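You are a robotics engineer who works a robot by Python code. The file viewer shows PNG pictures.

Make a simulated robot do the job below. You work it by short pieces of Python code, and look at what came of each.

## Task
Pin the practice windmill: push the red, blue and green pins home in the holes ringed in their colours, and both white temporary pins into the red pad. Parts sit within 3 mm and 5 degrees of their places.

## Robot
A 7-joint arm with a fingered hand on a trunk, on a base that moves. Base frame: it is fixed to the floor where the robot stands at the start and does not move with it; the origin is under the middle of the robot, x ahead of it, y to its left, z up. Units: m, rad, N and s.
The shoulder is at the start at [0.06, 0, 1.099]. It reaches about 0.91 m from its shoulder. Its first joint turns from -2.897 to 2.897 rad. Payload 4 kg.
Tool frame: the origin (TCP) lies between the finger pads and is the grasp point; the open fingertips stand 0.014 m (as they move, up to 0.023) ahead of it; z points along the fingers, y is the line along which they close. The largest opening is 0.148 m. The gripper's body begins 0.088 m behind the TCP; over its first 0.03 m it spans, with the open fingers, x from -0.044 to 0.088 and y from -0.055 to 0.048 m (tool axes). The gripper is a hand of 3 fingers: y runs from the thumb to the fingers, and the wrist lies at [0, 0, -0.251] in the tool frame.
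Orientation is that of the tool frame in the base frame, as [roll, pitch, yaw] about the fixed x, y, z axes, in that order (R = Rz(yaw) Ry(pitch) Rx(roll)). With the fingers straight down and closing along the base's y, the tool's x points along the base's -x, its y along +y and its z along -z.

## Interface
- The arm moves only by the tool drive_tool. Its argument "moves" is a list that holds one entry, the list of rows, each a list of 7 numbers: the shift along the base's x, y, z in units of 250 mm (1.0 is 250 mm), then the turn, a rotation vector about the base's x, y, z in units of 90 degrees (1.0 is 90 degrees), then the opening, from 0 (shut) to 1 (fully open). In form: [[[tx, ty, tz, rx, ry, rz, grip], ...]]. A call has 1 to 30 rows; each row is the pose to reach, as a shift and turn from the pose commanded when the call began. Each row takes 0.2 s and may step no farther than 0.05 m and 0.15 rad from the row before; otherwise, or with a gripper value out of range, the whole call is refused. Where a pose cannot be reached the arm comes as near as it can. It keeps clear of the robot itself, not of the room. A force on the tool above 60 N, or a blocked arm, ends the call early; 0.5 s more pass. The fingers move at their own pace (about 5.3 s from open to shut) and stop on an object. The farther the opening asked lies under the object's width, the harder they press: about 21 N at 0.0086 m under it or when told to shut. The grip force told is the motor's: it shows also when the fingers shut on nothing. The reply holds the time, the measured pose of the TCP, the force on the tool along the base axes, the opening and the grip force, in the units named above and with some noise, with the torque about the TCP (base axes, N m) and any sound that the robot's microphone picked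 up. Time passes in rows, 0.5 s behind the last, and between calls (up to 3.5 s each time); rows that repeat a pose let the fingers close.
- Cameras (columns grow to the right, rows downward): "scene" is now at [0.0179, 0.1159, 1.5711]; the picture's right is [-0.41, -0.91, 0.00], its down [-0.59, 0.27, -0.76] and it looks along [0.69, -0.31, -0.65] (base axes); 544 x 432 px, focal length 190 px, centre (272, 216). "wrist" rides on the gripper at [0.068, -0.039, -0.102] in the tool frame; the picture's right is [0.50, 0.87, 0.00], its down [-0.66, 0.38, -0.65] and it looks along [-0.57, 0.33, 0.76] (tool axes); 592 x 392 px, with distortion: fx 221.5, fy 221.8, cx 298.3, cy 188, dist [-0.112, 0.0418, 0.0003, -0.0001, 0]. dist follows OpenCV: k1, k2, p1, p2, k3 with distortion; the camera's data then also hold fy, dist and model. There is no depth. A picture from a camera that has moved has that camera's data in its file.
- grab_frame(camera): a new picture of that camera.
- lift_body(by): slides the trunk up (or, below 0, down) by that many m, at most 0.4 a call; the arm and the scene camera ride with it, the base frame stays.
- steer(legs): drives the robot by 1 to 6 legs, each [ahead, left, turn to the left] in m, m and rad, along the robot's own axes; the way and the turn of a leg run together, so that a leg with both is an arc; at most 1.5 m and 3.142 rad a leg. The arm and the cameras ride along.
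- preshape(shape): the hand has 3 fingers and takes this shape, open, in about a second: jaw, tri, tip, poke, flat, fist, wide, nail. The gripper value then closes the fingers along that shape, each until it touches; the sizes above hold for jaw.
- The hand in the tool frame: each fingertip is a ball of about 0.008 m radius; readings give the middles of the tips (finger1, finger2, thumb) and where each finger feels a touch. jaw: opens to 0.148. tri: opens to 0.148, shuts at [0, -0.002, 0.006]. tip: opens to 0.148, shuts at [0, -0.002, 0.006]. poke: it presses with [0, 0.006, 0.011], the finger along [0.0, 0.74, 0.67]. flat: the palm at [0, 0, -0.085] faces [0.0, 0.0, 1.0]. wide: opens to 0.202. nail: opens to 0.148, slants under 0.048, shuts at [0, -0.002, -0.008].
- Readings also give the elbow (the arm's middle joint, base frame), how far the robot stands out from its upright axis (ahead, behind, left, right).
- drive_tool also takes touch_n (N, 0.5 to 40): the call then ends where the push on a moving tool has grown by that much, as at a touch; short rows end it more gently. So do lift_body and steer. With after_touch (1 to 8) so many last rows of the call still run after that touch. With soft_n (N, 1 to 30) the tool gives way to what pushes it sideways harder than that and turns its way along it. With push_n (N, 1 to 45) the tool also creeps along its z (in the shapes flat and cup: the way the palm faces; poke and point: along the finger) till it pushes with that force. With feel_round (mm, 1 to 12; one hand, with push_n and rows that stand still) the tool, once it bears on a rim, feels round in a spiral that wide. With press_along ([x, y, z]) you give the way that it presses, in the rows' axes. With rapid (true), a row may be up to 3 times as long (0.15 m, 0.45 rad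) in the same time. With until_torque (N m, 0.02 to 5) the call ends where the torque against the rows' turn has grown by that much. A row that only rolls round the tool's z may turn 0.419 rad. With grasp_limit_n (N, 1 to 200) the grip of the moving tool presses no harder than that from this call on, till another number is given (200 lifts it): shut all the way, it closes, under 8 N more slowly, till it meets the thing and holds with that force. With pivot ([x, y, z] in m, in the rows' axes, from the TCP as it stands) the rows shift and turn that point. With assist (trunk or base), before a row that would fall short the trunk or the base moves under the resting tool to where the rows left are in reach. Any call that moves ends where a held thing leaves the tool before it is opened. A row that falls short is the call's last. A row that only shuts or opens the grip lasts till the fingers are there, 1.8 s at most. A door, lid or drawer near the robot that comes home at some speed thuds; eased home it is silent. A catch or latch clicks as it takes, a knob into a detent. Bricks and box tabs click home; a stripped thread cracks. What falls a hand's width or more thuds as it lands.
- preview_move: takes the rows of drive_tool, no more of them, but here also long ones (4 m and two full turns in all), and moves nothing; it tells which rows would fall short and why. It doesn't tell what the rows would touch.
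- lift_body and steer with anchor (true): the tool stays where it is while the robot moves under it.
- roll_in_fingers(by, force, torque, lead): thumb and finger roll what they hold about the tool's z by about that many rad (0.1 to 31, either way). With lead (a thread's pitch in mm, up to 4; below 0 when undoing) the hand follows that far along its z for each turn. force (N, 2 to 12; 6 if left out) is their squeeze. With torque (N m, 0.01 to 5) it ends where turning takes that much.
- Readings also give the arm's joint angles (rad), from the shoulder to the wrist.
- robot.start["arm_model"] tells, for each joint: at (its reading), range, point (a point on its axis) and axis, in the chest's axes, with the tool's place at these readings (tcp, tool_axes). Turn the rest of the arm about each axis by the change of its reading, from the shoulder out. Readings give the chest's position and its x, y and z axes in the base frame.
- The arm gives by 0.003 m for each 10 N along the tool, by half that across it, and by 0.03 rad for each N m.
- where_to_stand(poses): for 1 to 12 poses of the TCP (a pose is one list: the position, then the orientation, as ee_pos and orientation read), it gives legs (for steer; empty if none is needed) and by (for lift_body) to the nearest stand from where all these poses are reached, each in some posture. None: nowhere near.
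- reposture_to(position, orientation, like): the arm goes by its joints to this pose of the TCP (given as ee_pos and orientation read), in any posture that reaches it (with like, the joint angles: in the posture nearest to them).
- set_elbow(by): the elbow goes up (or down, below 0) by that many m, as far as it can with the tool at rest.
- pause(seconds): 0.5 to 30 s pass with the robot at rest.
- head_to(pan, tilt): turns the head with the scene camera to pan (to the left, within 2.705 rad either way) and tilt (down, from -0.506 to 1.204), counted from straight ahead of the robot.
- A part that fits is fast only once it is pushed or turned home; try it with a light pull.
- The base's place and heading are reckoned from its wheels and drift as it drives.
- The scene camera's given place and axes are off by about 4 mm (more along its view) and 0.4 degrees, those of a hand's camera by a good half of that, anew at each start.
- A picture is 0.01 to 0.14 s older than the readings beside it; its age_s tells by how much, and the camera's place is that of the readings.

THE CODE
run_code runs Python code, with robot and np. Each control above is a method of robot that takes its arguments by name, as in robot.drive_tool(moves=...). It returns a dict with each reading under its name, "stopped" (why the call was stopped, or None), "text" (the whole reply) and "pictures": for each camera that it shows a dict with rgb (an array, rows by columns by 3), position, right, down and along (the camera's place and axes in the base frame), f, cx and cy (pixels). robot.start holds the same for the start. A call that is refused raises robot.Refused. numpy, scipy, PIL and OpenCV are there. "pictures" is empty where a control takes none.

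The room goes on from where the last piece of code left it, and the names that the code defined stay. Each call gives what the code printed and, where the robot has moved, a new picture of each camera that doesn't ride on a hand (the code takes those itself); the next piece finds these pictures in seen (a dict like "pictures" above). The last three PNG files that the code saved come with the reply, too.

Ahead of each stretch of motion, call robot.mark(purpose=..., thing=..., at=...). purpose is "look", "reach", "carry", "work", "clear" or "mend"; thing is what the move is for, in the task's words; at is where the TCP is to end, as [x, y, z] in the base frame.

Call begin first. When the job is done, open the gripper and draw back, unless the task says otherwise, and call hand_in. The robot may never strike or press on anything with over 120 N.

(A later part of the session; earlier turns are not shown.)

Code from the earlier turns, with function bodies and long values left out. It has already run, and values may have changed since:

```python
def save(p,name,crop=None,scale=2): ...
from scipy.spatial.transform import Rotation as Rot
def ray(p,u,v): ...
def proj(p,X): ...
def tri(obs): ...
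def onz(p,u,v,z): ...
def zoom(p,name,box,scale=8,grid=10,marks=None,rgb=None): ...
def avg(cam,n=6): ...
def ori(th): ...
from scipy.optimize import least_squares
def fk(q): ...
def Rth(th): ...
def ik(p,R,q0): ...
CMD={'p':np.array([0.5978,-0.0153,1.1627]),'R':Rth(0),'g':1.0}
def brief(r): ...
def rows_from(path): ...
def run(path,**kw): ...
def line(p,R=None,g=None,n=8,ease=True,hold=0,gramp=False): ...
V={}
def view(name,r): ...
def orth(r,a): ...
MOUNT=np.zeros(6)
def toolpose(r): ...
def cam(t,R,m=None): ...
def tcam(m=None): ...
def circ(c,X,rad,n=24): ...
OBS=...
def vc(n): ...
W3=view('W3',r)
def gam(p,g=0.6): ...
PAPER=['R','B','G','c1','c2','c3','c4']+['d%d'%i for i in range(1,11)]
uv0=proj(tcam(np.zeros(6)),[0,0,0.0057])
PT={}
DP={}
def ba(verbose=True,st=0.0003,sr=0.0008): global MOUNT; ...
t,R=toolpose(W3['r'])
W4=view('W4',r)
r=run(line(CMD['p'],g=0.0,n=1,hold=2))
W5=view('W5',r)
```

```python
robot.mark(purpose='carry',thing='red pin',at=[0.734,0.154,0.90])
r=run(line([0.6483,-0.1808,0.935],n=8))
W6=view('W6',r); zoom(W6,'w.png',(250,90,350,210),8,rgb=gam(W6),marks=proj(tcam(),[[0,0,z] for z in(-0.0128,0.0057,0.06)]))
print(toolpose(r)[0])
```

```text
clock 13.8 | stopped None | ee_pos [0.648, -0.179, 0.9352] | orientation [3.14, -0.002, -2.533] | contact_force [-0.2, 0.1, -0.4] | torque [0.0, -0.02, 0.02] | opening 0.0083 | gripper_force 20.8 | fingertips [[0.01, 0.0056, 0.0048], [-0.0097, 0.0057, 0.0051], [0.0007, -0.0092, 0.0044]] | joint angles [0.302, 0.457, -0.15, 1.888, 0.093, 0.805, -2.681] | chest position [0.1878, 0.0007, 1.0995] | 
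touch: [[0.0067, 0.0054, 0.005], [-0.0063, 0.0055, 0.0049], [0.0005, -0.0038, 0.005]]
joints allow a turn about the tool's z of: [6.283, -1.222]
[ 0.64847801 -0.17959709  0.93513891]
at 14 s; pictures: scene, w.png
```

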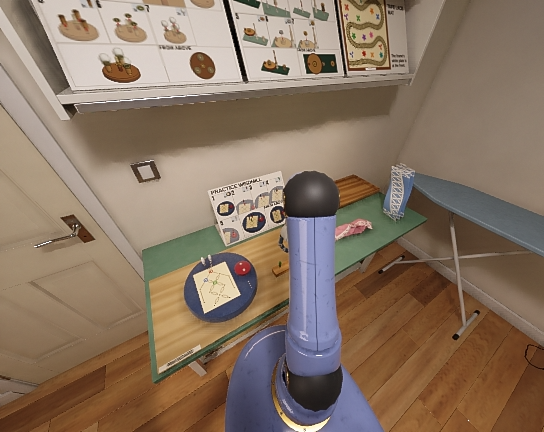

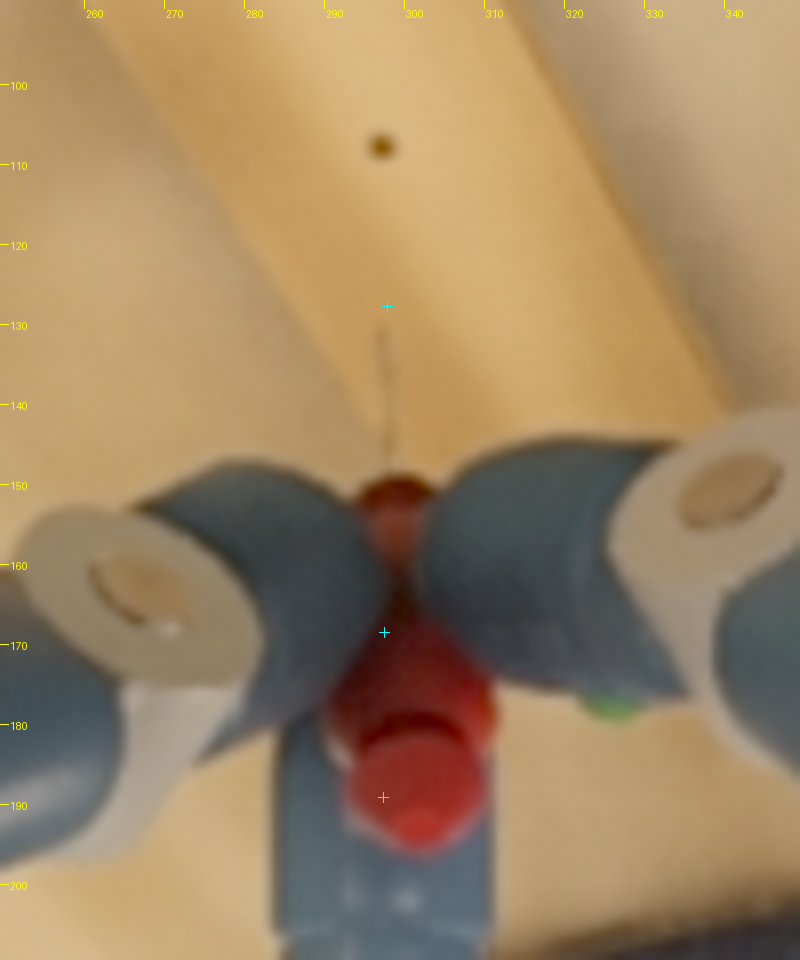

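```python
from scipy.ndimage import map_coordinates, gaussian_filter
def dot(p,uv,rad=3.5,sign=-1):
    g=np.asarray(p['rgb'],float).mean(2); u,v=uv
    for it in range(2):
        u0,v0=int(round(u)),int(round(v)); n=int(np.ceil(rad))
        Y,X=np.mgrid[v0-n:v0+n+1,u0-n:u0+n+1]; m=(X-u)**2+(Y-v)**2<=rad**2
        X=X[m];Y=Y[m];I=g[Y,X]
        f=lambda x:x[0]+x[1]*np.exp(-((X-x[2])**2/x[4]**2+(Y-x[3])**2/x[5]**2)/2)-I
        s=least_squares(f,[np.median(I),sign*50,u,v,1.2,1.2]); u,v=s.x[2:4]
    return (round(float(u),2),round(float(v),2))
OBS['W4']={'redhole':(298.2,140.3),'greenhole':(328.7,186.2)}
OBS['W6']={'redhole':dot(W6,(297.2,107.8))}
def auto(n,keys,rad=3,tol=1.8):
    c=vc(n); OBS.setdefault(n,{})
    for k in keys:
        uv=proj(c,PT[k])
        if not(6<uv[0]<585 and 6<uv[1]<385): continue
        d=dot(V[n],uv,rad)
        ok=np.linalg.norm(np.array(d)-uv)<tol
        print(n,k,uv.round(1),d,ok)
        if ok: OBS[n][k]=d
a=np.hstack([gam(W)[120:205,280:320] for W in(W4,W5,W6)])
zoom({'rgb':np.pad(a,((120,0),(0,0),(0,0)))},'w.png',(0,120,120,205),11,grid=5)
save(W6,'w2.png')
for W in (W4,W5,W6):
    g=np.asarray(W['rgb'],float); red=g[...,0]/(g.sum(2)+1)
    print((g[142:154,297:301].mean((1,2))).round(0), (red[186:201,298:303].mean(1)).round(2))
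g=np.asarray(W6['rgb'],float).mean(2)
np.set_printoptions(linewidth=200,suppress=True)
print(g[126:150,293:304].round(0))
```

```text
[43. 64. 70. 66. 43. 27. 26. 29. 42. 40. 37. 35.] [0.83 0.83 0.8  0.72 0.6  0.46 0.33 0.27 0.25 0.25 0.26 0.26 0.26 0.26
 0.25]
[30. 46. 52. 52. 53. 54. 44. 22. 14. 15. 15. 21.] [0.81 0.81 0.81 0.84 0.84 0.79 0.8  0.78 0.71 0.58 0.44 0.32 0.27 0.26
 0.26]
[100.  97.  94.  92.  95.  98.  92.  50.  20.  17.  18.  25.] [0.8  0.8  0.8  0.8  0.81 0.8  0.77 0.76 0.69 0.58 0.46 0.35 0.28 0.26
 0.27]
[[110. 109. 110. 110. 110. 110. 111. 112. 115. 118. 120.]
 [109. 108. 109. 111. 110. 109. 109. 110. 113. 115. 117.]
 [109. 110. 109. 109. 109. 109. 109. 110. 111. 112. 116.]
 [107. 109. 109. 108. 108. 109. 108. 109. 108. 111. 114.]
 [108. 107. 107. 107. 103. 105. 108. 108. 109. 109. 111.]
 [107. 108. 108. 105.  93.  99. 107. 107. 108. 108. 109.]
 [109. 107. 107. 103.  89.  97. 107. 107. 105. 106. 106.]
 [109. 107. 107. 103.  93.  97. 105. 107. 106. 105. 106.]
 [107. 107. 106. 104.  94.  94. 103. 105. 104. 105. 105.]
 [108. 108. 107. 106.  95.  91.  99. 103. 105. 104. 103.]
 [106. 107. 107. 106.  95.  89.  95. 101. 104. 104. 103.]
 [105. 107. 107. 105.  97.  89.  96. 101. 103. 103. 104.]
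 [102. 106. 107. 109. 100.  94.  97. 102. 103. 102. 102.]
 [100. 104. 109. 109. 104.  96.  99. 101. 102. 102. 103.]
 [ 99. 102. 107. 109. 105.  98.  99. 103. 101. 102. 102.]
 [ 97. 100. 105. 110. 107.  97.  99. 104. 101. 101. 101.]
 [ 96.  98. 101. 107. 104.  93.  98. 105. 103. 101. 100.]
 [ 97.  97.  97. 101.  99.  91.  94. 104. 104. 102.  99.]
 [ 98.  98.  96.  98.  96.  86.  93. 103. 103. 103. 101.]
 [ 98.  99.  97.  97.  92.  83.  91. 104. 104. 103. 101.]
 [ 97.  99.  99.  97.  93.  85.  96. 105. 105. 103. 101.]
 [ 98.  98.  98.  99.  96.  89. 102. 103. 106. 105. 102.]
 [ 98.  98. 100.  99.  95.  86.  93.  93.  99. 103. 105.]
 [100.  99.  97.  88.  69.  47.  44.  42.  47.  66.  93.]]
at 14 s; pictures: w.png, w2.png
```

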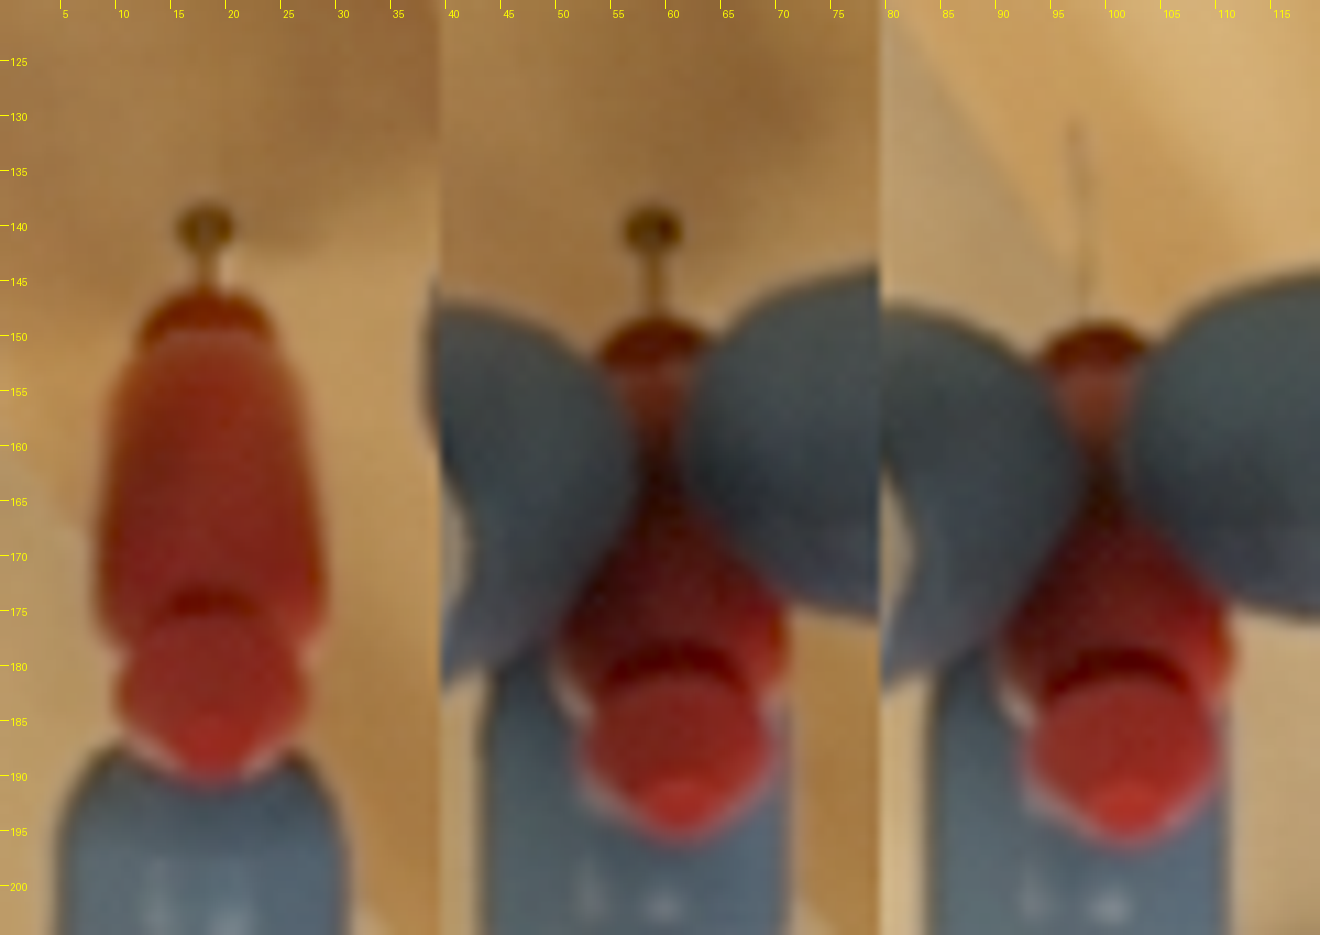

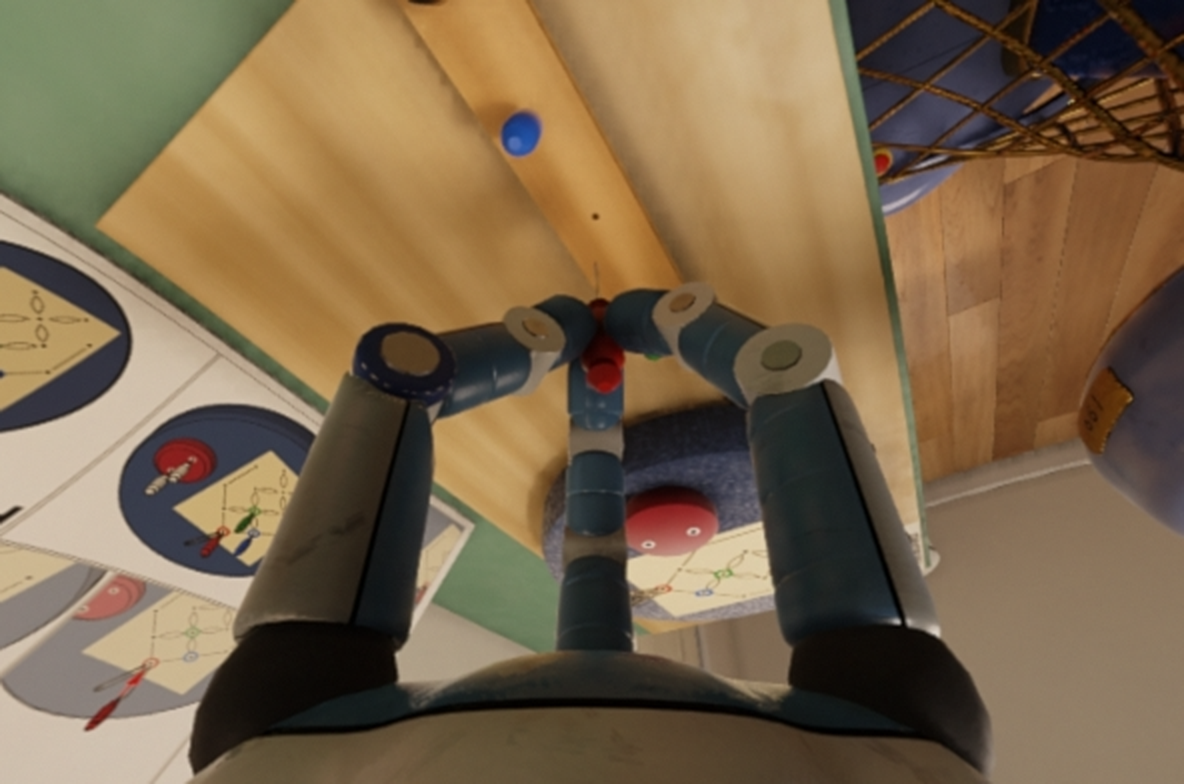

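```python
es=np.array([-0.866,0.5,0]); el=np.array([0.5,0.866,0])
def on_s(u,v,s):
    o,d=ray(tcam(),u,v); return o+d*(s-o@es)/(d@es)
def pinpose(before,after,tip,s0,sb=0.0,ra=0.0025,rb=0.0042,zg=0.005):
    # before/after: (v of top edge, v of bottom edge); s0: axis offset away from camera at grip height
    zA=on_s(298,before[0],sb+ra)[2]; zB=on_s(298,before[1],sb-rb)[2]
    def P(x,z,s):
        a,d=x; zz=z+d-zg
        return es*(s0+s*np.cos(a)+zz*np.sin(a))+np.array([0,0,zg+zz*np.cos(a)-s*np.sin(a)])
    x=least_squares(lambda x:[proj(tcam(),P(x,zA,ra))[1]-after[0],proj(tcam(),P(x,zB,-rb))[1]-after[1]],[0,0.],x_scale=[.01,.001]).x
    zt=least_squares(lambda z:[proj(tcam(),P(x,z[0],0))[1]-tip[1]],[0.05],x_scale=.001).x[0]
    T=on_s(*tip,P(x,zt,0)@es)
    print('s0',s0,'zA,zB',round(zA*1e3,1),round(zB*1e3,1),'tilt deg',np.degrees(x[0]).round(2),'slide',(x[1]*1e3).round(2),'len',round((zt-zA)*1e3,1),'needle',round((zt-zB)*1e3,1),'s at 40',(P(x,0.04-x[1],0)@es*1e3).round(2),'tip s,l,z',(np.array([T@es,T@el,T[2]])*1e3).round(2))
    return T,x[0]
for s0 in(0,0.00035,0.0007,0.001): pinpose((190.4,145.8),(195.3,148.3),(297.3,130.4),s0)
for s0 in(0,0.00035,0.0007,0.001): pinpose((190.4,145.8),(195.3,148.9),(297.3,130.4),s0)
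print(on_s(301.4,187.5,0.001)@el,on_s(301.4,187.5,0.001))
```

```text
s0 0 zA,zB -11.0 24.9 tilt deg -1.06 slide -3.56 len 68.1 needle 32.3 s at 40 -0.65 tip s,l,z [-0.9  -0.45 53.58]
s0 0.00035 zA,zB -11.0 24.9 tilt deg -1.35 slide -3.1 len 67.9 needle 32.0 s at 40 -0.47 tip s,l,z [-0.8  -0.45 53.78]
s0 0.0007 zA,zB -11.0 24.9 tilt deg -1.63 slide -2.65 len 67.6 needle 31.8 s at 40 -0.3 tip s,l,z [-0.7  -0.45 53.99]
s0 0.001 zA,zB -11.0 24.9 tilt deg -1.88 slide -2.27 len 67.4 needle 31.6 s at 40 -0.15 tip s,l,z [-0.61 -0.45 54.16]
s0 0 zA,zB -11.0 24.9 tilt deg -0.04 slide -3.89 len 70.2 needle 34.3 s at 40 -0.03 tip s,l,z [-0.04 -0.46 55.32]
s0 0.00035 zA,zB -11.0 24.9 tilt deg -0.33 slide -3.42 len 69.9 needle 34.1 s at 40 0.15 tip s,l,z [ 0.06 -0.46 55.52]
s0 0.0007 zA,zB -11.0 24.9 tilt deg -0.61 slide -2.95 len 69.6 needle 33.8 s at 40 0.33 tip s,l,z [ 0.16 -0.46 55.72]
s0 0.001 zA,zB -11.0 24.9 tilt deg -0.85 slide -2.56 len 69.4 needle 33.6 s at 40 0.48 tip s,l,z [ 0.24 -0.46 55.89]
0.0021569640470726283 [ 0.00021249  0.00236804 -0.01028339]
at 14 s; pictures: none, as the robot has not moved
```

```python
from scipy.interpolate import CubicSpline
def setpin(s,l,z,ds,dl):
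    global TIP,AX
    TIP=(es*s+el*l+[0,0,z])/1000; AX=es*np.tan(np.radians(ds))+el*np.tan(np.radians(dl))+[0,0,1]; AX/=np.linalg.norm(AX)
def Rpin(th):
    v=np.cross(AX,[0,0,1.]); return Rth(th)@Rot.from_rotvec(v/np.linalg.norm(v)*np.arcsin(np.linalg.norm(v))).as_matrix()
def bez(c1,c2,p,R=None,g=None,n=14):
    L=line(p,R,g,n); p0=CMD['p']; out=[]
    for i,(pp,RR,gg) in enumerate(L):
        s=(1-np.cos(np.pi*(i+1)/n))/2
        out.append(((1-s)**3*p0+3*s*(1-s)**2*np.array(c1)+3*s*s*(1-s)*np.array(c2)+s**3*np.array(p),RR,gg))
    return out
setpin(0.2,-0.46,55.8,-0.7,-2.26)
R=Rpin(35); p=PT['R']+[0,0,0.03]-R@TIP; print(p,R@AX)
r=run(bez(CMD['p']+[0.02,0.07,0.05],p+[-0.025,-0.09,0.04],p,R,n=16))
W7=view('W7',r); save(W7,'w.png'); zoom(W7,'w2.png',(240,80,360,180),9)
print(toolpose(r)[0])
```

```text
[0.73534609 0.15239709 0.94534098] [-0.  0. -1.]
clock 17.4 | stopped None | ee_pos [0.7341, 0.153, 0.9459] | orientation [3.106, -0.006, -2.526] | contact_force [-0.4, -0.6, 0.1] | torque [0.01, -0.02, -0.01] | opening 0.0082 | gripper_force 21.0 | fingertips [[0.01, 0.0056, 0.0048], [-0.0097, 0.0057, 0.0051], [0.0007, -0.0092, 0.0044]] | joint angles [-0.293, 0.627, -0.007, 1.55, 0.042, 0.983, -1.922] | chest position [0.1878, 0.0007, 1.099] | 
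touch: [[0.0067, 0.0055, 0.0058], [-0.0055, 0.0058, 0.0055], [0.0001, -0.0041, 0.0055]]
joints allow a turn about the tool's z of: [5.585, -1.745]
[0.73561666 0.15190523 0.94450743]
at 17 s; pictures: scene, w.png, w2.png
```

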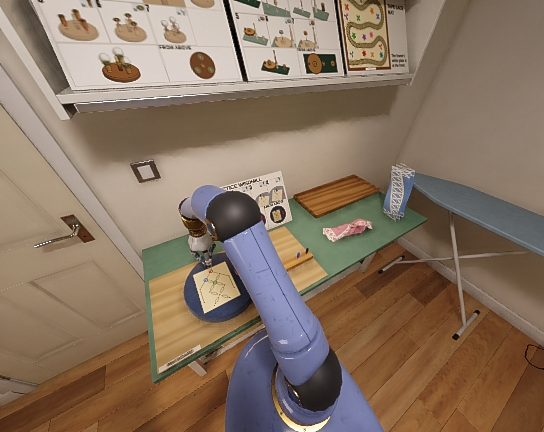

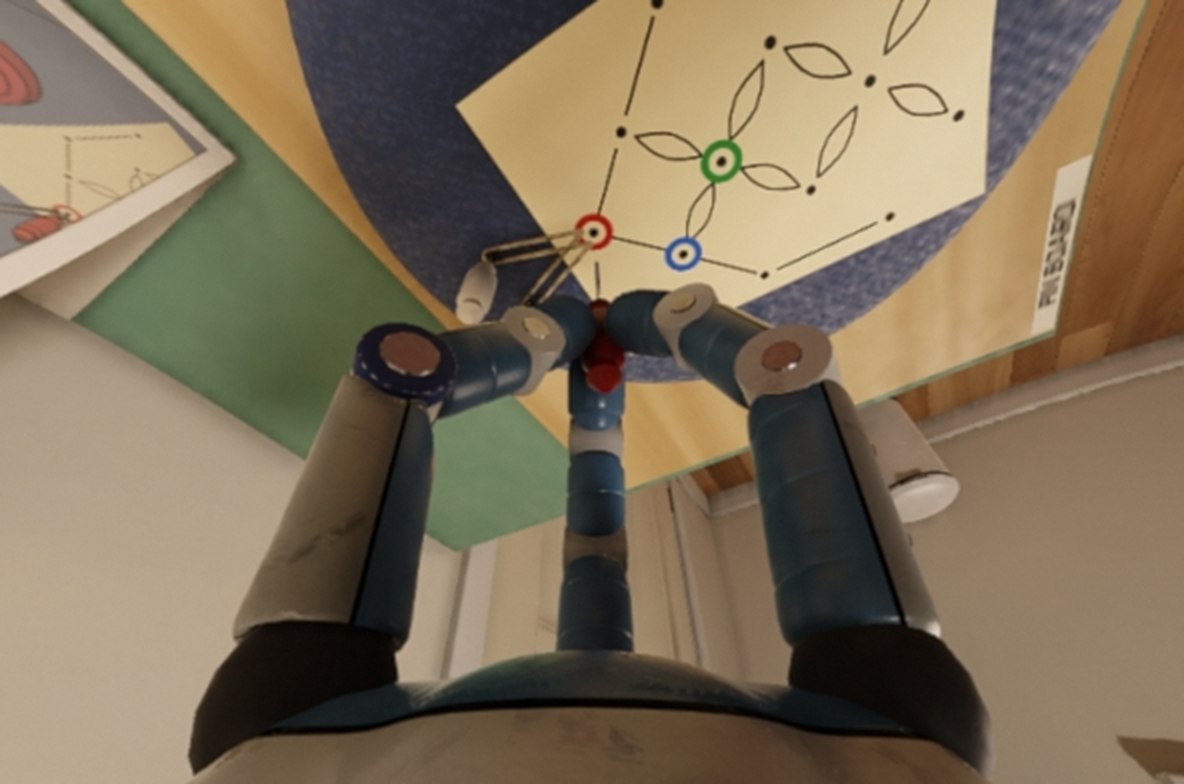

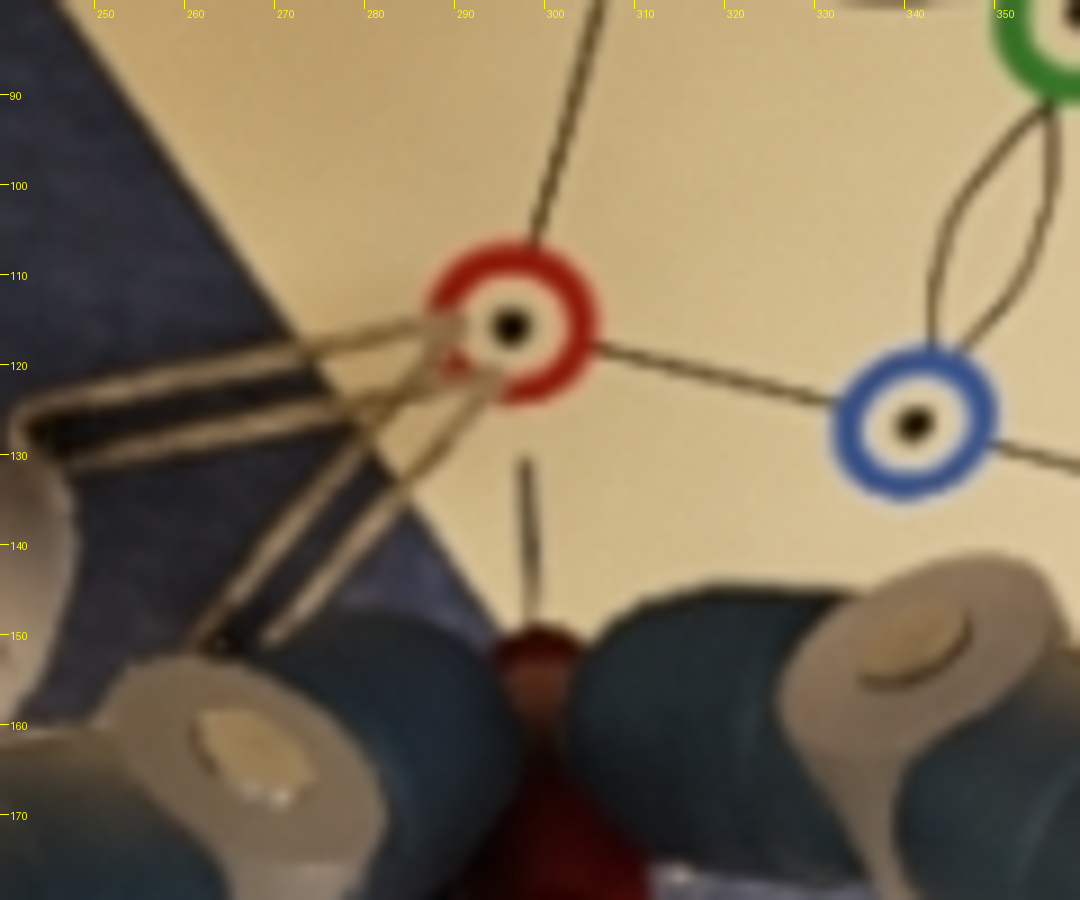

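```python
OBS['W7']={k:dot(W7,uv,4) for k,uv in {'R':(296.3,115.8),'B':(341,126.5),'G':(360.3,80.3),'d3':(310.5,65.8),'d4':(385,21),'d5':(434.8,40.3),'d6':(405.3,94.8),'d7':(382,137),'d8':(444.8,108),'d10':(479.3,57.5)}.items()}
print(OBS['W7'])
auto('W6',['pad1','pad2'],2.2);auto('W6',['d3','d4','d6','d7','d1'],2.5)
ba()
def tiperr(n,key,tipuv=None):
    global TIP
    t,R=toolpose(V[n]['r']); c=cam(t,R)
    if tipuv is not None:
        o,d=ray(tcam(),*tipuv); TIP=o+d*((TIP-o)@d)
    H=onz(c,*OBS[n][key],PT[key][2]); T=t+R@TIP
    print('TIP',(TIP*1e3).round(2),'hole-tip mm',((H-T)*1e3).round(2),'axis',(R@AX).round(3),'fk-cmd',((t-CMD['p'])*1e3).round(2))
    return H-T
e=tiperr('W7','R',(297.8,130.4))
```

```text
{'R': (296.3, 115.9), 'B': (341.17, 126.7), 'G': (360.27, 80.39), 'd3': (310.12, 65.63), 'd4': (384.68, 20.79), 'd5': (434.6, 40.05), 'd6': (405.08, 94.57), 'd7': (381.88, 137.16), 'd8': (444.49, 107.86), 'd10': (478.91, 57.39)}
Traceback (most recent call last):
  File "code21", line 4, in <module>
    auto('W6',['pad1','pad2'],2.2);auto('W6',['d3','d4','d6','d7','d1'],2.5)
    ~~~~^^^^^^^^^^^^^^^^^^^^^^^^^^
  File "code18", line 19, in auto
    d=dot(V[n],uv,rad)
  File "code18", line 8, in dot
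    X=X[m];Y=Y[m];I=g[Y,X]
                    ~^^^^^
IndexError: index -5956 is out of bounds for axis 0 with size 392
at 17 s; pictures: none, as the robot has not moved
```

```python
for k in('pad1','pad2'): OBS['W6'].pop(k,None)
def auto(n,keys,rad=3,tol=1.5):
    c=vc(n); OBS.setdefault(n,{})
    for k in keys:
        uv=proj(c,PT[k])
        if not(6<uv[0]<585 and 6<uv[1]<385): continue
        try: d=dot(V[n],uv,rad)
        except Exception: continue
        g=np.asarray(V[n]['rgb'],float).mean(2); u,v=int(round(uv[0])),int(round(uv[1]))
        ok=np.linalg.norm(np.array(d)-uv)<tol and g[v-1:v+2,u-1:u+2].min()<np.median(g[v-4:v+5,u-4:u+5])-20
        print(k,(d-uv).round(1),ok,end='; ')
        if ok: OBS[n][k]=d
    print()
auto('W6',['d3','d4','d6','d7','d1'],2.5)
ba()
def tiperr(n,key,tipuv=None):
    global TIP
    t,R=toolpose(V[n]['r']); c=cam(t,R)
    if tipuv is not None:
        o,d=ray(tcam(),*tipuv); TIP=o+d*((TIP-o)@d)
    H=onz(c,*OBS[n][key],PT[key][2]); T=t+R@TIP
    print('TIP',(TIP*1e3).round(2),'hole-tip mm',((H-T)*1e3).round(2),'axis',(R@AX).round(3),'fk-cmd',((t-CMD['p'])*1e3).round(2))
    return H-T
e=tiperr('W7','R',(297.8,130.4))
```

```text
d3 [-0.1  0.7] True; d4 [-0.3  0.8] True; d6 [-0.2  0.5] True; d7 [0.2 0.3] True; 
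W1 rms 0.08 dp [ 0.32  0.1   0.13  0.41 -0.73 -0.51] {}
W2 rms 0.11 dp [ 0.21 -0.05 -0.03 -0.14 -0.25  0.53] {}
W3 rms 0.15 dp [-0.34  0.21  0.07  0.05  0.26 -0.13] {'greenhole': [0.7, -0.1]}
W4 rms 0.11 dp [ 0.07  0.1   0.05  0.05 -0.02 -0.1 ] {}
W6 rms 0.14 dp [-0.16 -0.37 -0.33 -0.69  0.12  0.25] {}
W7 rms 0.04 dp [-0.1  -0.03  0.07  0.03  0.12  0.12] {}
mount [-1.49  1.15  1.73  0.09 -3.03 -4.23] sd [0.91 0.44 1.54 1.71 1.53 1.19] tcp uv [297.50927192 168.32576327]
B [0.7023 0.181  0.8594] [0.53 0.91 1.6 ]
G [0.6755 0.1484 0.8593] [0.51 0.9  1.6 ]
R [0.735  0.1544 0.8593] [0.5  0.89 1.6 ]
bluehole [ 0.6539 -0.23    0.8314] [0.55 0.93 2.05]
bluetop [ 0.653  -0.2306  0.8858] [0.69 0.93 2.24]
greenhole [ 0.644  -0.1305  0.833 ] [0.46 0.98 1.67]
greentop [ 0.643  -0.1317  0.8852] [0.69 1.21 1.88]
pad1 [0.6711 0.0247 0.8812] [0.51 0.96 1.59]
pad2 [0.7045 0.0278 0.8814] [0.53 0.98 1.62]
redhole [ 0.649  -0.1799  0.8325] [0.45 0.96 1.78]
redtop [ 0.6479 -0.1812  0.8854] [0.63 1.05 2.  ]
TIP [-0.33  0.2  55.71] hole-tip mm [  0.8    0.78 -29.51] axis [ 0.005 -0.003 -1.   ] fk-cmd [ 0.27 -0.49 -0.83]
at 17 s; pictures: none, as the robot has not moved
```

```python
r=run(line(CMD['p']+e+[0,0,0.003],n=5))
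W8=view('W8',r); zoom(W8,'w2.png',(270,105,330,165),16,grid=5,marks=[proj(tcam(),TIP)]); save(W8,'w.png')
auto('W8',['B','G']+['d%d'%i for i in range(1,9)],4)
```

```text
clock 18.9 | stopped None | ee_pos [0.7354, 0.1522, 0.92] | orientation [3.097, -0.012, -2.528] | contact_force [0.1, 0.2, 0.3] | torque [-0.03, 0.01, -0.01] | opening 0.0082 | gripper_force 20.7 | fingertips [[0.01, 0.0056, 0.0048], [-0.0097, 0.0057, 0.0051], [0.0007, -0.0092, 0.0044]] | joint angles [-0.284, 0.67, 0.002, 1.562, 0.045, 0.934, -1.929] | chest position [0.1878, 0.0008, 1.099] | 
touch: [[0.0055, 0.0052, 0.0047], [-0.0061, 0.0046, 0.005], [0.0005, -0.0039, 0.0048]]
joints allow a turn about the tool's z of: [5.585, -1.745]
B [0.4 1.2] True; G [-0.1  0.6] True; d3 [0.  0.5] True; d4 [-0.1  0.3] True; d5 [0.  0.2] True; d6 [-0.   0.3] True; d7 [0.  0.3] True; d8 [0.1 0.2] True;
at 19 s; pictures: scene, w2.png, w.png
```

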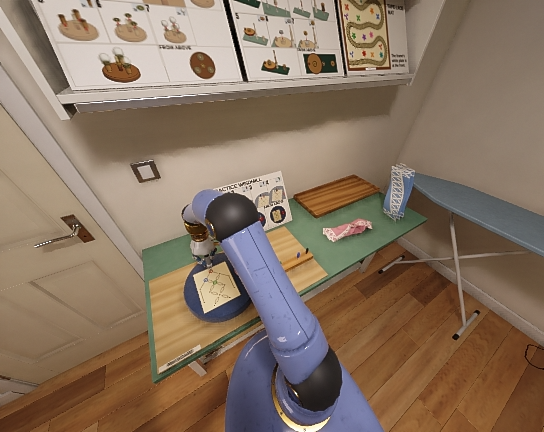

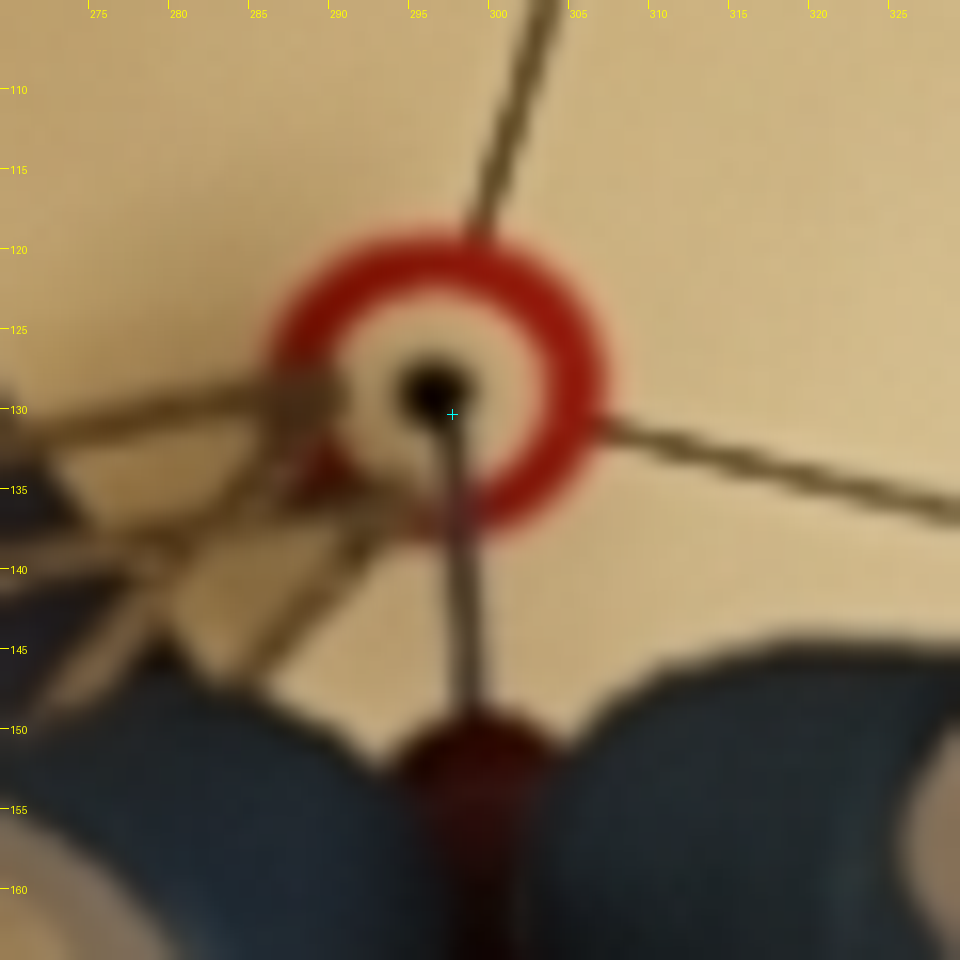

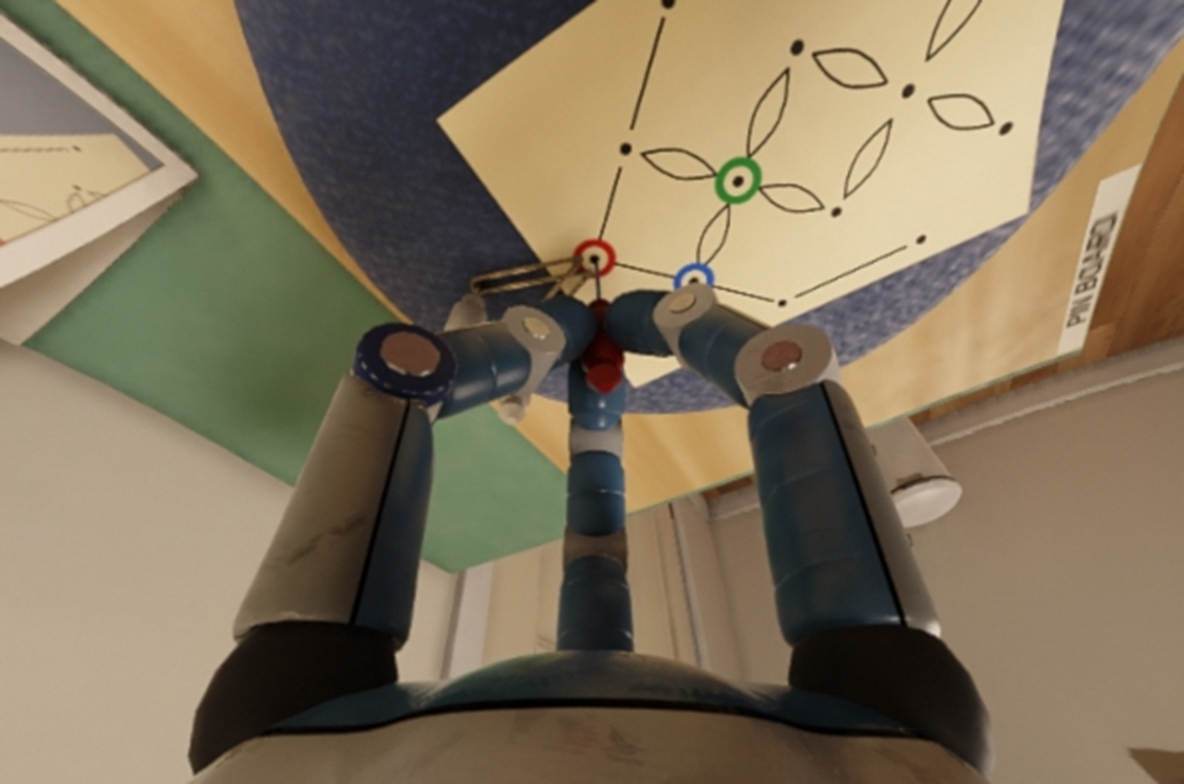

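```python
OBS['W8'].pop('B'); OBS['W8']['R']=(296.55,129.0)
ba(False); print(MOUNT*1e3,PT['R'])
e=tiperr('W8','R',(297.7,130.4))
```

```text
[-1.36058448  1.08874728  1.64644002 -0.09325653 -3.32045475 -4.1141045 ] [0.73502196 0.15440878 0.8595111 ]
TIP [-0.35  0.12 55.72] hole-tip mm [ 1.    0.39 -3.91] axis [-0.003  0.002 -1.   ] fk-cmd [-0.41 -0.96  0.25]
at 19 s; pictures: none, as the robot has not moved
```

```python
def resync(r,off=np.zeros(3)):
    if r['stopped']:
        CMD['p']=toolpose(r)[0]-off-np.array([0,0,0.0003*max(0,r['contact_force'][2])]); print('resync',CMD['p'])
robot.mark(purpose='work',thing='red pin',at=[0.737,0.153,0.893])
off=toolpose(r)[0]-CMD['p']
p0=CMD['p']+[e[0],e[1],0]
r=run([(p0+[0,0,-d/1000],CMD['R'],0.0) for d in(1,2,3.2,4.5,6,7.5,9,10.5)],touch_n=4); resync(r,off)
W9=view('W9',r); zoom(W9,'w2.png',(265,110,335,200),11,grid=5,marks=[proj(tcam(),TIP)])
t,R=toolpose(r); print('tip-hole',(t+R@TIP-PT['R'])*1e3)
```

```text
clock 20.8 | stopped None | ee_pos [0.7379, 0.1532, 0.9084] | orientation [3.1, -0.011, -2.527] | contact_force [-0.5, -0.2, 0.6] | torque [0.0, 0.03, -0.02] | opening 0.0083 | gripper_force 20.9 | fingertips [[0.01, 0.0056, 0.0048], [-0.0097, 0.0057, 0.0051], [0.0007, -0.0092, 0.0044]] | joint angles [-0.284, 0.691, 0.003, 1.562, 0.044, 0.913, -1.927] | chest position [0.1878, 0.0007, 1.099] | 
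touch: [[0.0061, 0.0049, 0.0056], [-0.0051, 0.0053, 0.0049], [-0.0002, -0.0038, 0.0043]]
joints allow a turn about the tool's z of: [5.585, -1.745]
tip-hole [ 0.3310153   0.26517951 -6.93396739]
at 21 s; pictures: scene, w2.png
```

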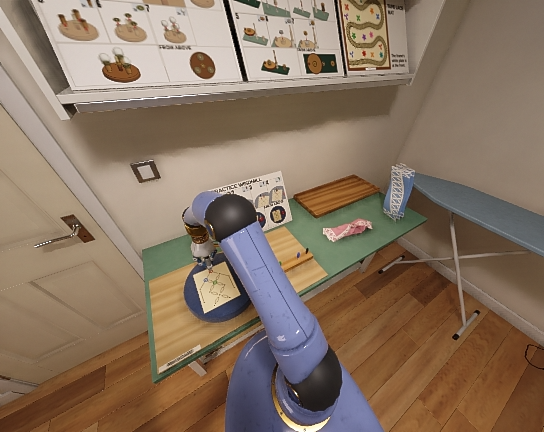

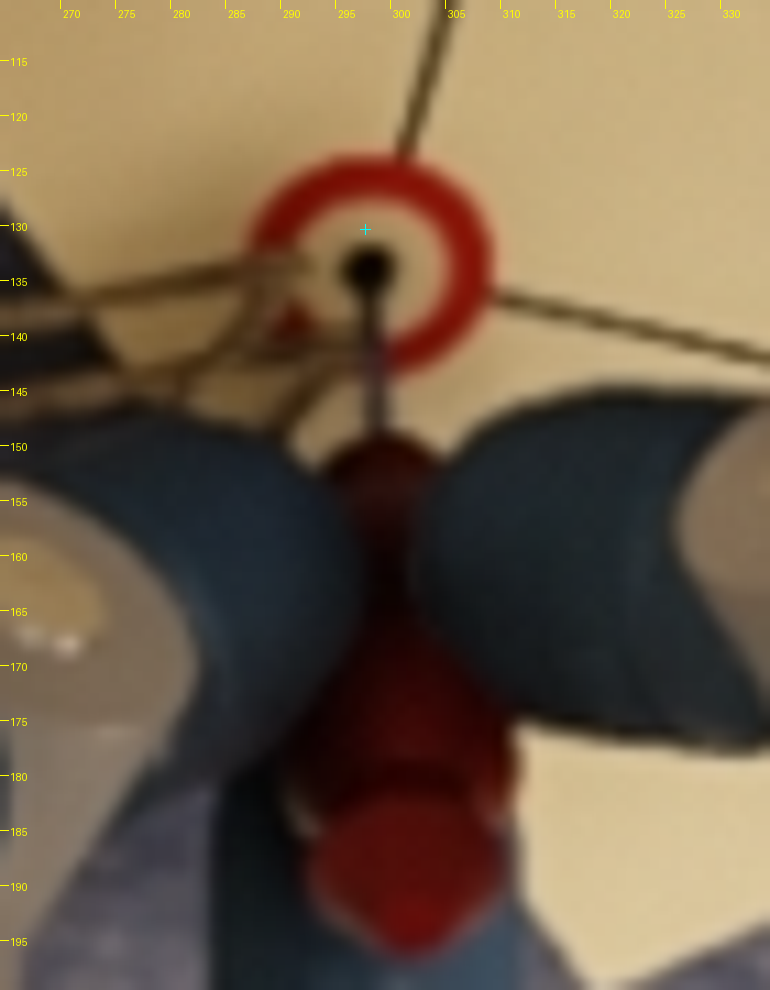

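```python
p0=CMD['p'].copy()
r=run([(p0+[0,0,-d/1000],CMD['R'],0.0) for d in np.r_[2,4,6,8,np.arange(9.3,22,1.2)]],touch_n=10); resync(r,off)
W10=view('W10',r); zoom(W10,'w2.png',(265,115,335,205),11,grid=5,marks=[proj(tcam(),TIP)])
t,R=toolpose(r); print('tip-hole',(t+R@TIP-PT['R'])*1e3)
```

```text
clock 23.7 | stopped stopped in row 12: the force on the tool changed by as much as was asked; the commanded pose now lies on the row's line, as far along as the tool got | ee_pos [0.7369, 0.1535, 0.8961] | orientation [3.1, -0.009, -2.527] | contact_force [-1.5, -1.8, 4.3] | torque [-0.02, 0.04, -0.03] | opening 0.0085 | gripper_force 21.1 | fingertips [[0.01, 0.0056, 0.0048], [-0.0097, 0.0057, 0.0051], [0.0007, -0.0092, 0.0044]] | joint angles [-0.281, 0.709, 0.007, 1.569, 0.042, 0.887, -1.925] | chest position [0.1876, 0.0007, 1.0989] | 
touch: [[0.0057, 0.005, 0.0054], [-0.0062, 0.0052, 0.0051], [-0.0001, -0.0038, 0.0044]]
joints allow a turn about the tool's z of: [5.585, -1.745]
heard: snap
stopped in row 12: the force on the tool changed by as much as was asked; the commanded pose now lies on the row's line, as far along as the tool got
resync [0.73739368 0.15371626 0.895501  ]
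tip-hole [  0.35903782   0.28351152 -18.13066646]
at 24 s; pictures: scene, w2.png
```

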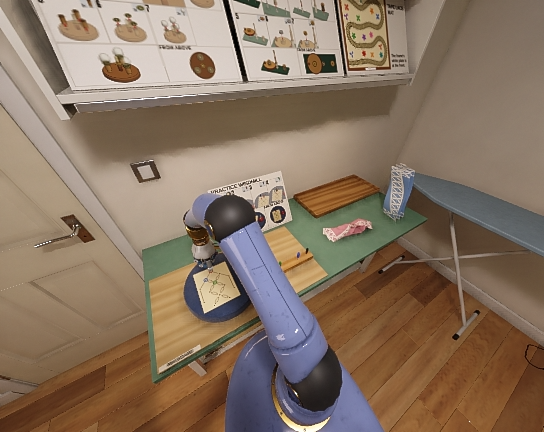

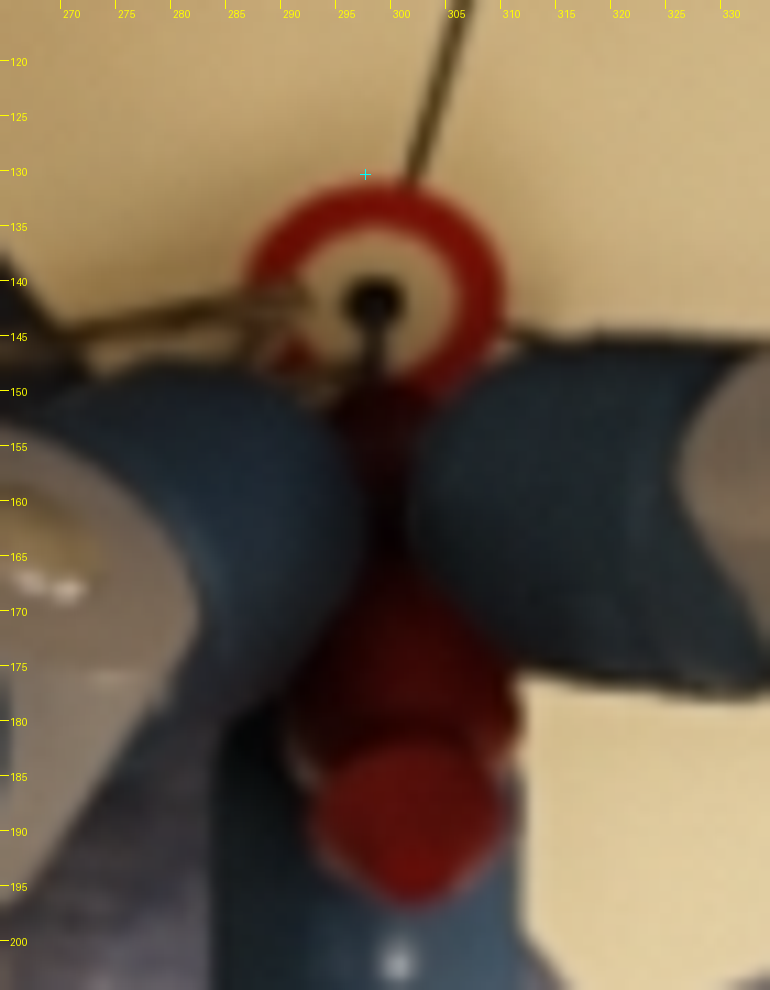

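```python
r=run(line(CMD['p']+[0,0,0.0022],n=2,ease=False,hold=3))
t,R=toolpose(r); print('tip-hole',(t+R@TIP-PT['R'])*1e3)
W11=view('W11',r); zoom(W11,'w2.png',(265,115,335,205),11,grid=5,marks=[proj(tcam(),TIP)])
```

```text
clock 24.8 | stopped None | ee_pos [0.7371, 0.1536, 0.8966] | orientation [3.1, -0.011, -2.527] | contact_force [-0.7, -1.4, -0.4] | torque [0.01, 0.0, 0.01] | opening 0.0084 | gripper_force 21.2 | fingertips [[0.01, 0.0056, 0.0048], [-0.0097, 0.0057, 0.0051], [0.0007, -0.0092, 0.0044]] | joint angles [-0.281, 0.709, 0.007, 1.569, 0.042, 0.888, -1.925] | chest position [0.1879, 0.0007, 1.099] | 
mean force: [-0.19, -0.71, -1.35]
touch: [[0.0062, 0.0049, 0.0051], [-0.0059, 0.0049, 0.0049], [-0.0005, -0.0035, 0.0048]]
joints allow a turn about the tool's z of: [5.585, -1.745]
tip-hole [  0.0630882    0.20481473 -18.12343079]
at 25 s; pictures: scene, w2.png
```

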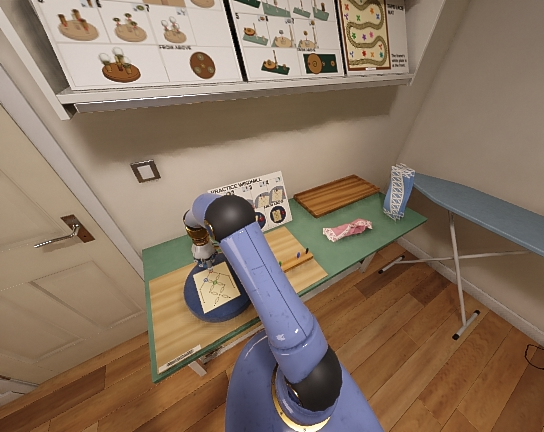

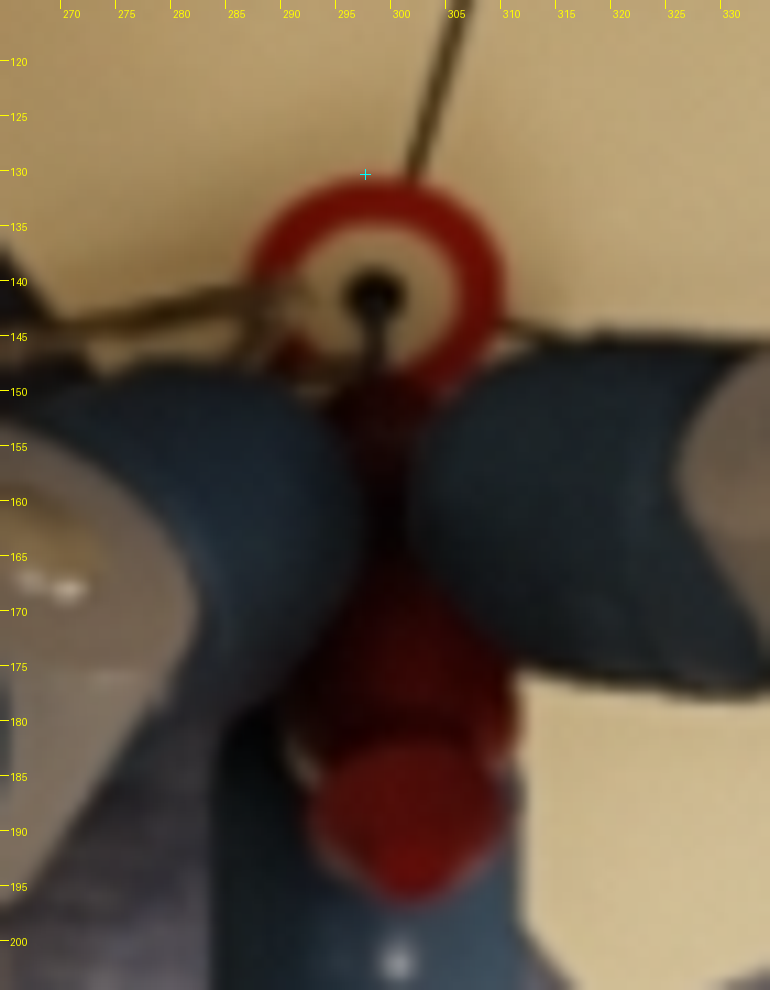

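```python
G=0.028/0.148
def spline(pts,R1=None,g=None,n=20,r0=0.0,r1=1.0):
    from scipy.interpolate import BSpline
    P=np.array([CMD['p']]+[np.array(p,float) for p in pts]); k=2; m=len(P)
    kn=np.r_[[0]*k,np.linspace(0,1,m-k+1),[1]*k]; C=BSpline(kn,P,k)(np.linspace(0,1,600))
    L=np.r_[0,np.cumsum(np.linalg.norm(np.diff(C,axis=0),axis=1))]; L/=L[-1]
    R1=CMD['R'] if R1 is None else R1; g=CMD['g'] if g is None else g
    rv=Rot.from_matrix(R1@CMD['R'].T).as_rotvec(); out=[]
    for i in range(1,n+1):
        s=(1-np.cos(np.pi*i/n))/2; a=np.clip((i/n-r0)/(r1-r0),0,1); a=0.5*a+0.5*(1-np.cos(np.pi*a))/2
        out.append((np.array([np.interp(s,L,C[:,j]) for j in range(3)]),Rot.from_rotvec(a*rv).as_matrix()@CMD['R'],g))
    return out
robot.mark(purpose='clear',thing='red pin',at=[0.737,0.154,0.94])
r=run(line(CMD['p'],g=G,n=1)+line(CMD['p']+[0,0,0.042],g=G,n=4))
W12=view('W12',r); zoom(W12,'w2.png',(215,90,365,210),8,rgb=gam(W12))
```

```text
clock 27.1 | stopped None | ee_pos [0.7376, 0.1531, 0.9391] | orientation [3.1, -0.009, -2.527] | contact_force [-0.2, 0.4, 0.9] | torque [0.01, 0.02, 0.01] | opening 0.0287 | gripper_force 0.1 | fingertips [[0.0191, 0.0112, 0.0062], [-0.0185, 0.0108, 0.0049], [0.0007, -0.0217, 0.006]] | joint angles [-0.278, 0.644, 0.014, 1.538, 0.035, 0.983, -1.916] | chest position [0.1878, 0.0008, 1.099] | 
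joints allow a turn about the tool's z of: [5.585, -1.745]
at 27 s; pictures: scene, w2.png
```

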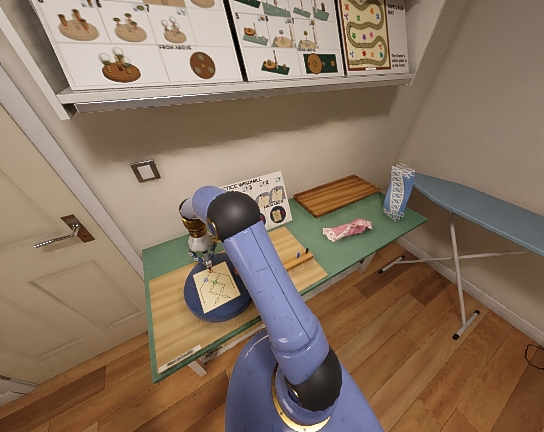

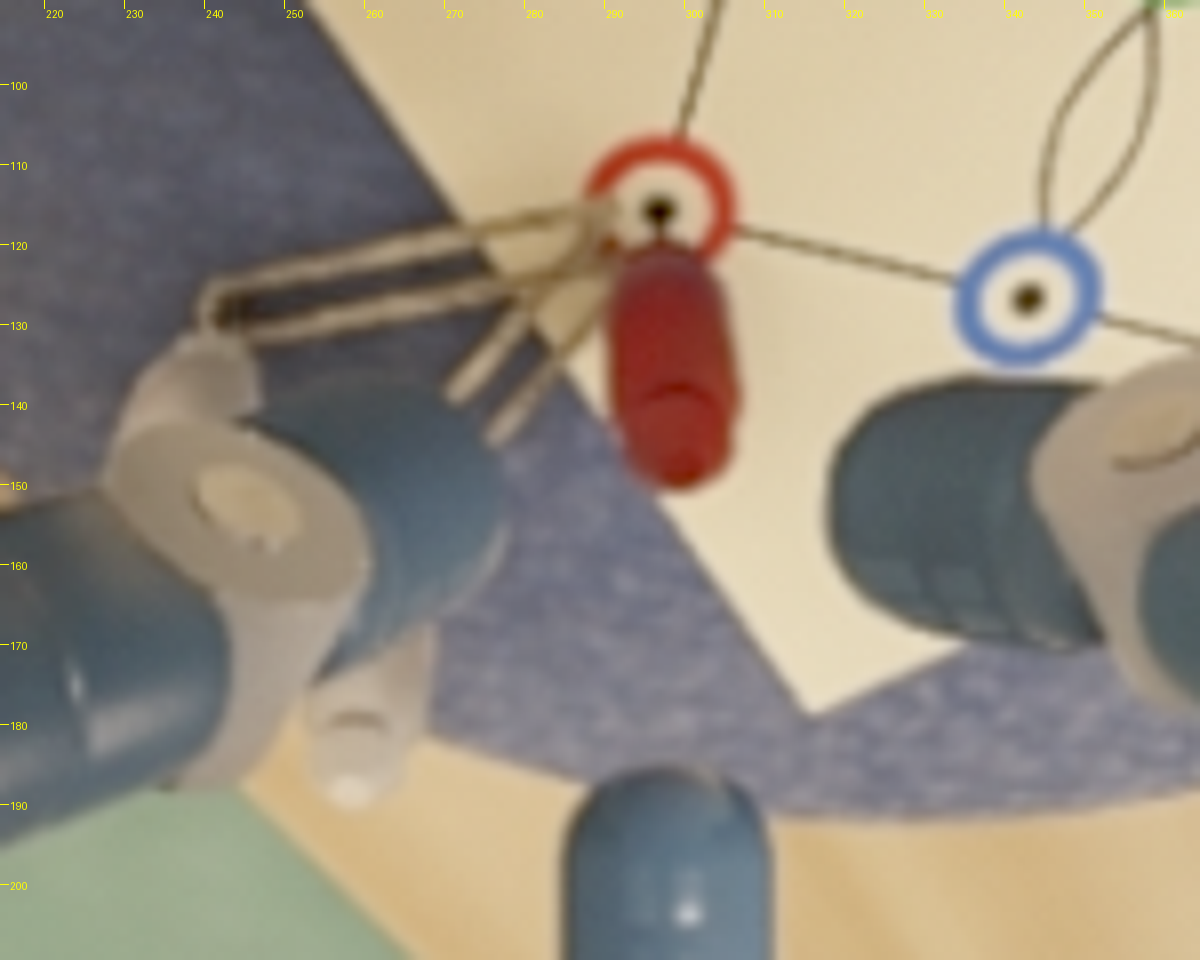

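```python
auto('W12',['B','G']+['d%d'%i for i in range(1,11) if i!=9],4)
robot.mark(purpose='reach',thing='blue pin',at=[0.6535,-0.230,0.873])
p=np.array([0.6535,-0.2302,0.906])
r=run(spline([CMD['p']+[-0.015,-0.07,0.025],p+[0.01,0.05,0.05],p],Rth(-25),G,n=15))
W13=view('W13',r); save(W13,'w.png'); zoom(W13,'w2.png',(260,100,340,190),11,grid=5,rgb=gam(W13),marks=proj(vc('W13'),[PT['bluehole'],PT['bluetop']]))
print(toolpose(r)[0])
```

```text
B [0.4 0.5] True; G [0.2 0.5] True; d3 [0.4 0.5] True; d4 [0.3 0.7] True; d5 [0.2 0.7] True; d6 [0.1 0.5] True; d7 [0.1 0.4] True; d8 [0.1 0.5] True; d10 [-0.   0.7] True; 
clock 30.6 | stopped None | ee_pos [0.6527, -0.23, 0.9071] | orientation [3.137, 0.0, 2.701] | contact_force [-0.7, -0.4, -0.2] | torque [0.01, -0.01, 0.02] | opening 0.0287 | gripper_force 0.0 | fingertips [[0.0191, 0.0112, 0.0062], [-0.0185, 0.0108, 0.0049], [0.0007, -0.0217, 0.006]] | joint angles [0.291, 0.586, -0.298, 1.796, 0.236, 0.794, -1.84] | chest position [0.1876, 0.0007, 1.0991] | 
joints allow a turn about the tool's z of: [5.585, -2.094]
[ 0.65360373 -0.23024473  0.90708558]
at 31 s; pictures: scene, w.png, w2.png
```

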